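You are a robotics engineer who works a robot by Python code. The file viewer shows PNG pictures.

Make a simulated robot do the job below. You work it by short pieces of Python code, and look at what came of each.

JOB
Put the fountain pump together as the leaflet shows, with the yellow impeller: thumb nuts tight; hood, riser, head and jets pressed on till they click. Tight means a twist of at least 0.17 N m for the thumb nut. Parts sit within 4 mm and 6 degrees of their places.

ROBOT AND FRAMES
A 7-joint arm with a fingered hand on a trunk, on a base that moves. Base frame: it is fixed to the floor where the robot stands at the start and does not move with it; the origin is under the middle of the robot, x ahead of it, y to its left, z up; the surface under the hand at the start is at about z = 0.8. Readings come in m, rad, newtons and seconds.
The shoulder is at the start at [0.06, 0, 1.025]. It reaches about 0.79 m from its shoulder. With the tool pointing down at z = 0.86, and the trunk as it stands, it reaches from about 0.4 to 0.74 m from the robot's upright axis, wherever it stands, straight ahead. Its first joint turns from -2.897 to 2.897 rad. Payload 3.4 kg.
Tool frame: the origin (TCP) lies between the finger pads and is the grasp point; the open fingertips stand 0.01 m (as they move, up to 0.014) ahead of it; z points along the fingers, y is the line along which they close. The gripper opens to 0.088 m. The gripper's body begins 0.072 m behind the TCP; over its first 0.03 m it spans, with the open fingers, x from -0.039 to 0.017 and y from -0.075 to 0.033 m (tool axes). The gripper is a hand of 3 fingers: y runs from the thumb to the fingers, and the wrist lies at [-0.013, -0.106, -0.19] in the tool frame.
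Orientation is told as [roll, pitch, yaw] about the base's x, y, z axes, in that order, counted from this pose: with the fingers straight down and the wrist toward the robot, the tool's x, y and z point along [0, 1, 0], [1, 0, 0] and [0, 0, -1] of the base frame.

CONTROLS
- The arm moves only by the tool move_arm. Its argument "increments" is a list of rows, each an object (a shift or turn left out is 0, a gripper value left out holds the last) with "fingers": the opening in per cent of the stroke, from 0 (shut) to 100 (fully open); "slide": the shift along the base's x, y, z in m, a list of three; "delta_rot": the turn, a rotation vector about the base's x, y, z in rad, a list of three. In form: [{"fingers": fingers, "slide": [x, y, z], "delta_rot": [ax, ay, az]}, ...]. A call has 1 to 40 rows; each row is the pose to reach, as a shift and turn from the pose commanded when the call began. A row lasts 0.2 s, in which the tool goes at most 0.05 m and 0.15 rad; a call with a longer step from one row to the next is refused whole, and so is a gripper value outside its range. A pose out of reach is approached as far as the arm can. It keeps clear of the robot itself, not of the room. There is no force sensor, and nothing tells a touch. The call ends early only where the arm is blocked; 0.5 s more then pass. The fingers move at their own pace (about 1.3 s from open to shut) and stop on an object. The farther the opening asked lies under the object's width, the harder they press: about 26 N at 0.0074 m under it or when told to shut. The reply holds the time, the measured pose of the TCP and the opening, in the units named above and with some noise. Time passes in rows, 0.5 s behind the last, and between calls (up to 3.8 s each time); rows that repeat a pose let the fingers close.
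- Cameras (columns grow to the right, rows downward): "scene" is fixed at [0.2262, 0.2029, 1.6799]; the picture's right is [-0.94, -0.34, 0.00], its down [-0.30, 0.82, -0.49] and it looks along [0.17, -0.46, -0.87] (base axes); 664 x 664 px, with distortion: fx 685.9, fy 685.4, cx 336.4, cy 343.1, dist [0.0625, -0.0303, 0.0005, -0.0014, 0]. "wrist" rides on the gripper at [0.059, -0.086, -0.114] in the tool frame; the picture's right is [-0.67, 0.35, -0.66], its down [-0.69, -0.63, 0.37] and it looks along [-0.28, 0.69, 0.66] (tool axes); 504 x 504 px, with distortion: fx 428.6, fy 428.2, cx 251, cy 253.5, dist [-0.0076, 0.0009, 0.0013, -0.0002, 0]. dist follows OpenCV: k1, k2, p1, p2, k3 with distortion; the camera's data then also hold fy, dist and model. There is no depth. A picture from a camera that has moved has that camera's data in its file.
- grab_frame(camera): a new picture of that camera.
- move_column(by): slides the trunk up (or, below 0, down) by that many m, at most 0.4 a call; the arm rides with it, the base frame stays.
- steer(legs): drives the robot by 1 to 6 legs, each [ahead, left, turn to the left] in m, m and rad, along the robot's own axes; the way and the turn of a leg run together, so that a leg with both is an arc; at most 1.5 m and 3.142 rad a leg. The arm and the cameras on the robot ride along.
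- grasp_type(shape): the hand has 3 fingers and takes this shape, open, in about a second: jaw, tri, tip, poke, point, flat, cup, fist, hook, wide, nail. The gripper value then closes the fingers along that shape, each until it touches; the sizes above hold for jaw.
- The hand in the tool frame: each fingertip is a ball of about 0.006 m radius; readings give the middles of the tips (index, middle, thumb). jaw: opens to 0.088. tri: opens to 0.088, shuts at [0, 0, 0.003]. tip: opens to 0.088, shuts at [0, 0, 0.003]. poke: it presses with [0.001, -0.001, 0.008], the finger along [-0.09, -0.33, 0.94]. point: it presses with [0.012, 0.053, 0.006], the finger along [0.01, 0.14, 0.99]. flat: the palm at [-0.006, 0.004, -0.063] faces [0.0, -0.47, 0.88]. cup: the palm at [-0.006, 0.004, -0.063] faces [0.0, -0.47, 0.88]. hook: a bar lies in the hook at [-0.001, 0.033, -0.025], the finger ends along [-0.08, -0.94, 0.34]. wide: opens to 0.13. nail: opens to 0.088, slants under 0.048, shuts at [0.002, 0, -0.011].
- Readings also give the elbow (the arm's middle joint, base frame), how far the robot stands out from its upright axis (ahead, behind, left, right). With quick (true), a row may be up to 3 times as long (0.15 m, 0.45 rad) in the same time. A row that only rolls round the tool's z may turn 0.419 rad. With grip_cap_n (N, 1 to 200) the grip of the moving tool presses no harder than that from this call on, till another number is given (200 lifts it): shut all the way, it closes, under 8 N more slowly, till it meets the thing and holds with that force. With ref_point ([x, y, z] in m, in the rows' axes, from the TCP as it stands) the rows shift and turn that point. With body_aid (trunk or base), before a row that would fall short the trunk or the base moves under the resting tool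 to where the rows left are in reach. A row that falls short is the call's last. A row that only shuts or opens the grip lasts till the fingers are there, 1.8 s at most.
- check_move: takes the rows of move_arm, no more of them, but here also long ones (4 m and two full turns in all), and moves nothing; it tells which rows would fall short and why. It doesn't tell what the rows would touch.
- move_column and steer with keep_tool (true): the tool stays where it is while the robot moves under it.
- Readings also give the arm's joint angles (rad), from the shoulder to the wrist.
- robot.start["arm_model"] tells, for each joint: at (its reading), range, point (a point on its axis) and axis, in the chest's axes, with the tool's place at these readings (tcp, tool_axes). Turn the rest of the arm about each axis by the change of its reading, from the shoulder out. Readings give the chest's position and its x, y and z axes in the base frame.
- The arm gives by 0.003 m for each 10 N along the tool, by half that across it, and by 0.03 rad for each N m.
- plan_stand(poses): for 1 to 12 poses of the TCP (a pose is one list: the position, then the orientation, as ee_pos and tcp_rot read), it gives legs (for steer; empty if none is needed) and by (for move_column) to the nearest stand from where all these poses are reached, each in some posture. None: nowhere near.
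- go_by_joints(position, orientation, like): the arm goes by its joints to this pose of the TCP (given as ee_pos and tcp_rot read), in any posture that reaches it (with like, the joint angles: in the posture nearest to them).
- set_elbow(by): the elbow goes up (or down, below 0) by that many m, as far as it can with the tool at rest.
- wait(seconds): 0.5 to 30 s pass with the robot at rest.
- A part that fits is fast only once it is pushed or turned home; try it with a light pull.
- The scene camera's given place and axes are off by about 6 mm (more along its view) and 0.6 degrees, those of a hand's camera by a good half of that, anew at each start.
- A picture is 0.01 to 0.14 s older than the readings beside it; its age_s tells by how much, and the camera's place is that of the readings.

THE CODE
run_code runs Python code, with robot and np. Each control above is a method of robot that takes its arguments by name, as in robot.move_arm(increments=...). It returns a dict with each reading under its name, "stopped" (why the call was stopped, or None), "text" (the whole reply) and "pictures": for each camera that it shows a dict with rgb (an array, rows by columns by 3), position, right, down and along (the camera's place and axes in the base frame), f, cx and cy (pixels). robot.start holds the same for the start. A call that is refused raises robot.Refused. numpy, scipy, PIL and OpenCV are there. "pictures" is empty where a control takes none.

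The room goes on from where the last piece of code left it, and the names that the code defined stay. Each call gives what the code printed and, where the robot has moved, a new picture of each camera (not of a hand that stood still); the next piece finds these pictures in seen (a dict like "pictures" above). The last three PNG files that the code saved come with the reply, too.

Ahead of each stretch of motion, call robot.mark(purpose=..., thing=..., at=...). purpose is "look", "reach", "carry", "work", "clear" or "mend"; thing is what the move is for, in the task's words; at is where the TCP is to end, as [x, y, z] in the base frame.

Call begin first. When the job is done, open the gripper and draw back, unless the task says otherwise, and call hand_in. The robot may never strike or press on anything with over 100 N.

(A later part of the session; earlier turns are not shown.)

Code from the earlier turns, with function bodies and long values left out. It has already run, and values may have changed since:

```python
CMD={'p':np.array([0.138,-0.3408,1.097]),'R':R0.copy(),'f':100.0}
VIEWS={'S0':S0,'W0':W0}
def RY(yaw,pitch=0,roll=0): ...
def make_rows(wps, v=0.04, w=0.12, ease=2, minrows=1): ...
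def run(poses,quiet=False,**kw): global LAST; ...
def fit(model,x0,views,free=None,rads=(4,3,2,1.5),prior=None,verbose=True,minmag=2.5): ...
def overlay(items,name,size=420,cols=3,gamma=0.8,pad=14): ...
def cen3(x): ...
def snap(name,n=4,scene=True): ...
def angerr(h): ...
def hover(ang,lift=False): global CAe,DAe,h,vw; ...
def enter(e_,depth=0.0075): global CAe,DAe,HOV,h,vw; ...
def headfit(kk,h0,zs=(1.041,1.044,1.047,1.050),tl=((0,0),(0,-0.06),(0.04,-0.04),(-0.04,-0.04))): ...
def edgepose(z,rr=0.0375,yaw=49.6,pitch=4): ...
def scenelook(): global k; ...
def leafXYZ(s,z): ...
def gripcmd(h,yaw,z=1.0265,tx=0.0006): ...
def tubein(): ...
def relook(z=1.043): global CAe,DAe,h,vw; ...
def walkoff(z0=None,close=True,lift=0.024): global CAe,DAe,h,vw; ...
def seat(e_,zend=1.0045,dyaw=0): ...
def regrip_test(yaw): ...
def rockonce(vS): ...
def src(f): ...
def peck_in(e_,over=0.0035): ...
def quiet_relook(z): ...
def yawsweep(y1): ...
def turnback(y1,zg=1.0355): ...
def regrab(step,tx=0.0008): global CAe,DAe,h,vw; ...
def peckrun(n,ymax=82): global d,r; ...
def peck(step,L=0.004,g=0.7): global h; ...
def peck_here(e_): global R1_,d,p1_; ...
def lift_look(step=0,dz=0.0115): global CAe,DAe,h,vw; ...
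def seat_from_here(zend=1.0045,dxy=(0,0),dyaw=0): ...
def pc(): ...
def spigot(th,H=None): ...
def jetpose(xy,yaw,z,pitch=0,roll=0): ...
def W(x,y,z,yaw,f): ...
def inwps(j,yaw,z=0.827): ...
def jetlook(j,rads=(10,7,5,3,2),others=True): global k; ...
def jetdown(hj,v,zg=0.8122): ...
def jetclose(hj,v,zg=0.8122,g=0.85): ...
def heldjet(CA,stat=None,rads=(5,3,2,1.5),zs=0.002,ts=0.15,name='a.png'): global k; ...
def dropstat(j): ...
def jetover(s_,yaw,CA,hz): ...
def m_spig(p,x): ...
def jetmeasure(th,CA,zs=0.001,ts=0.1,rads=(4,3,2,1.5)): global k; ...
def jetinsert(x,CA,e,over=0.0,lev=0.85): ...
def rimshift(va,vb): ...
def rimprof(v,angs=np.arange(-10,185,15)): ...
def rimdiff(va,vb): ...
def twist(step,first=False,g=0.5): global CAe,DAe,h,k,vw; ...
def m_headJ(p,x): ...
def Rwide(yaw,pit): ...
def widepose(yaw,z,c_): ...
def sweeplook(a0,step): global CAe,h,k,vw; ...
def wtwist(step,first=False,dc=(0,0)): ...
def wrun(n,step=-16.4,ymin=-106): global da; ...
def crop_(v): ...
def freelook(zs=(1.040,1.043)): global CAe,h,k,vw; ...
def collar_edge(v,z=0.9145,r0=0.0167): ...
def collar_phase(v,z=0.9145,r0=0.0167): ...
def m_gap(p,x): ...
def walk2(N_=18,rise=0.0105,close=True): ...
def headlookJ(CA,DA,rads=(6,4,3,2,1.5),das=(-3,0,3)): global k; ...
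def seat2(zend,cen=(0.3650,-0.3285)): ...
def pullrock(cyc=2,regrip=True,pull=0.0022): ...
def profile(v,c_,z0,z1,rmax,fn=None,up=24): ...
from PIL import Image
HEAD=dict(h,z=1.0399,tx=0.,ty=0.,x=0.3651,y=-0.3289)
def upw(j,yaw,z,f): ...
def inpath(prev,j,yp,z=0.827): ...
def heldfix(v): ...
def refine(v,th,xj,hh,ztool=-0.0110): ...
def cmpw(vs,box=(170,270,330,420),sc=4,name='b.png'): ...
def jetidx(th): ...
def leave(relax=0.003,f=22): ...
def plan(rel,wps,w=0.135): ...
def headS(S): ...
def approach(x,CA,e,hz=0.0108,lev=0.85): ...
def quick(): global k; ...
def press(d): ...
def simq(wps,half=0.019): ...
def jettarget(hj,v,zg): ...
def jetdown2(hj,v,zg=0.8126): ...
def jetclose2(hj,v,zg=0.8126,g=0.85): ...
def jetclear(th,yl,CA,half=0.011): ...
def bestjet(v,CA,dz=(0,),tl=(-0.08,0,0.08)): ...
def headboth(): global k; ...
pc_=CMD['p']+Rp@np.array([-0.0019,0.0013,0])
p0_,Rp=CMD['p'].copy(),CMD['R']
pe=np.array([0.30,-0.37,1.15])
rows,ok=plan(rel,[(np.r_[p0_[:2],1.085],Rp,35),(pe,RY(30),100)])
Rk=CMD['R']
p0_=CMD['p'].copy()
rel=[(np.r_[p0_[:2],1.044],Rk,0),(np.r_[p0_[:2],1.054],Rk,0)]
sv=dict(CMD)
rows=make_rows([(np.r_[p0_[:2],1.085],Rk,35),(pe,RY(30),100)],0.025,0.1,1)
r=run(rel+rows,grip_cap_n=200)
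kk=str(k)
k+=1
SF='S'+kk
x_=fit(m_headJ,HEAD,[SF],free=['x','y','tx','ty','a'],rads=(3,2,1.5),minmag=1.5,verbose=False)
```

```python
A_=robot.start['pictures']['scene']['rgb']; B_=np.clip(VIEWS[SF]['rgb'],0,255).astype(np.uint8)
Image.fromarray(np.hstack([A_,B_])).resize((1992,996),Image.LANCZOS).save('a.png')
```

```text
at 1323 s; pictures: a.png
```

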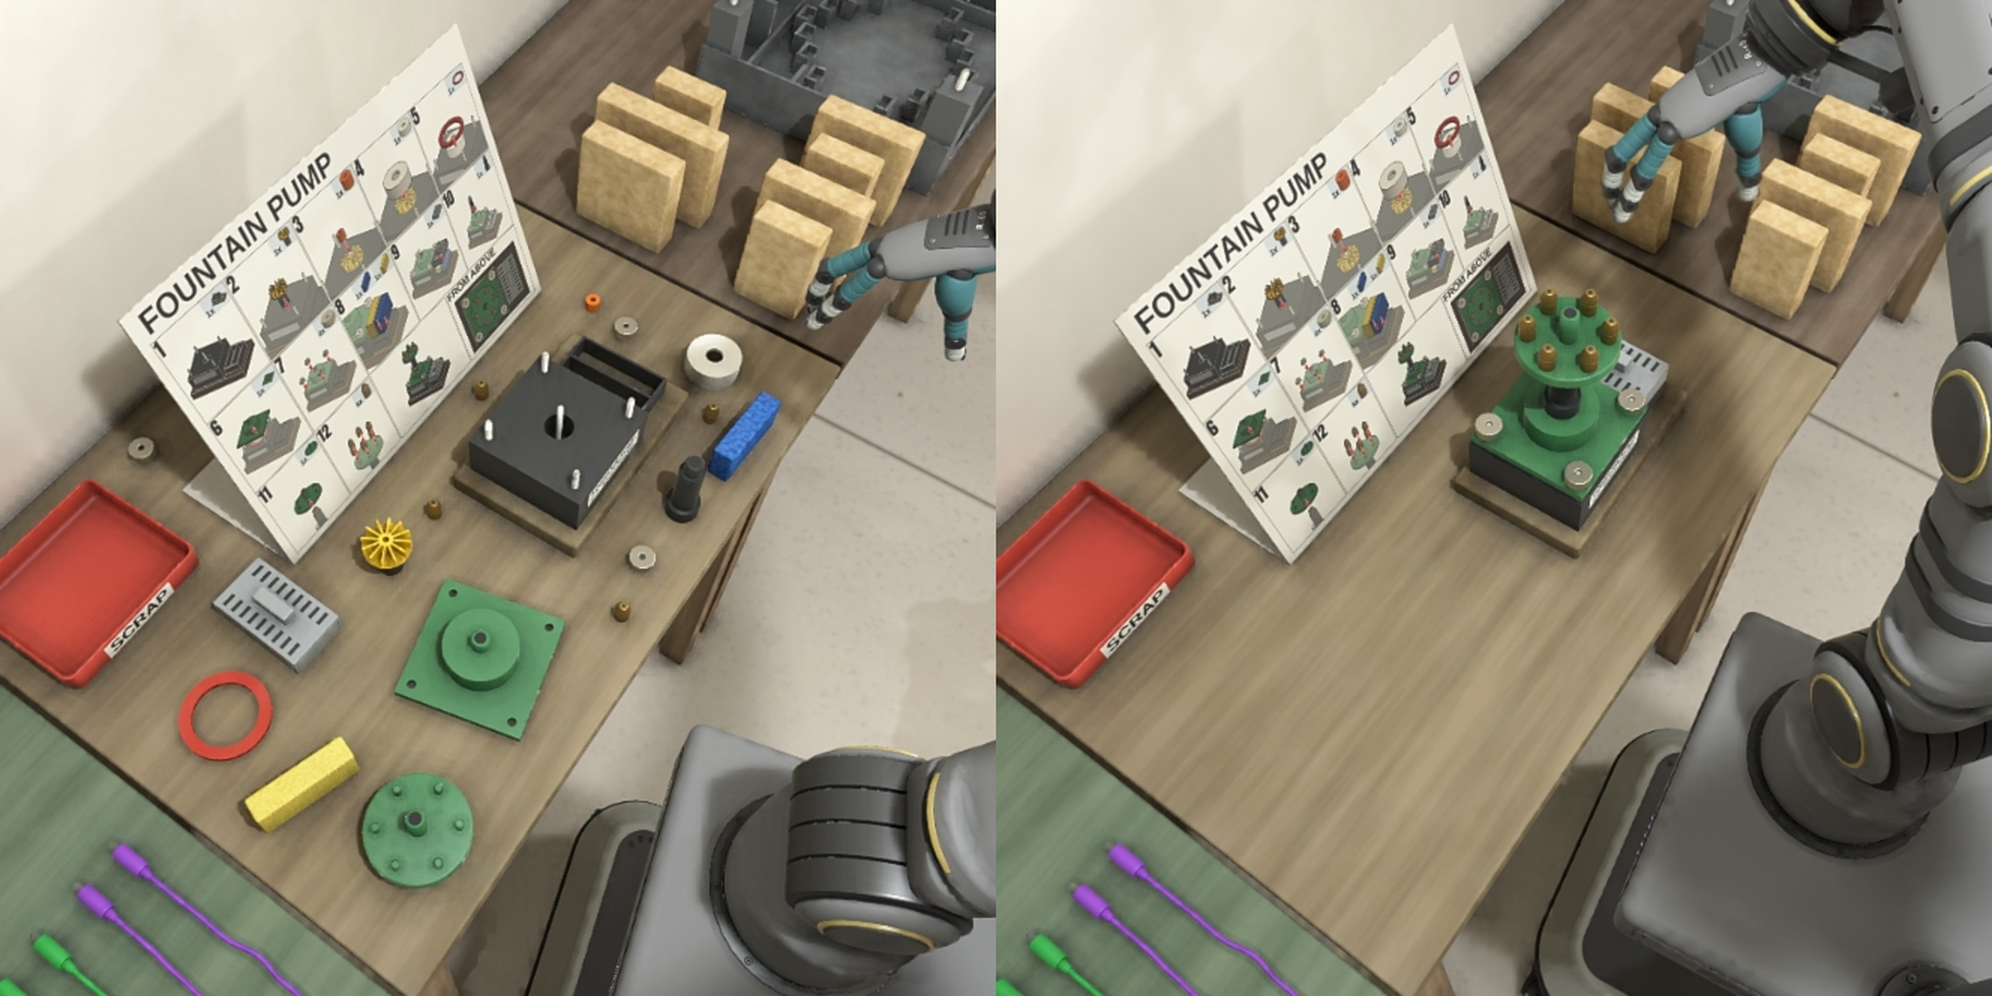

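Request:
hand_in()

```text
Handed in.
```

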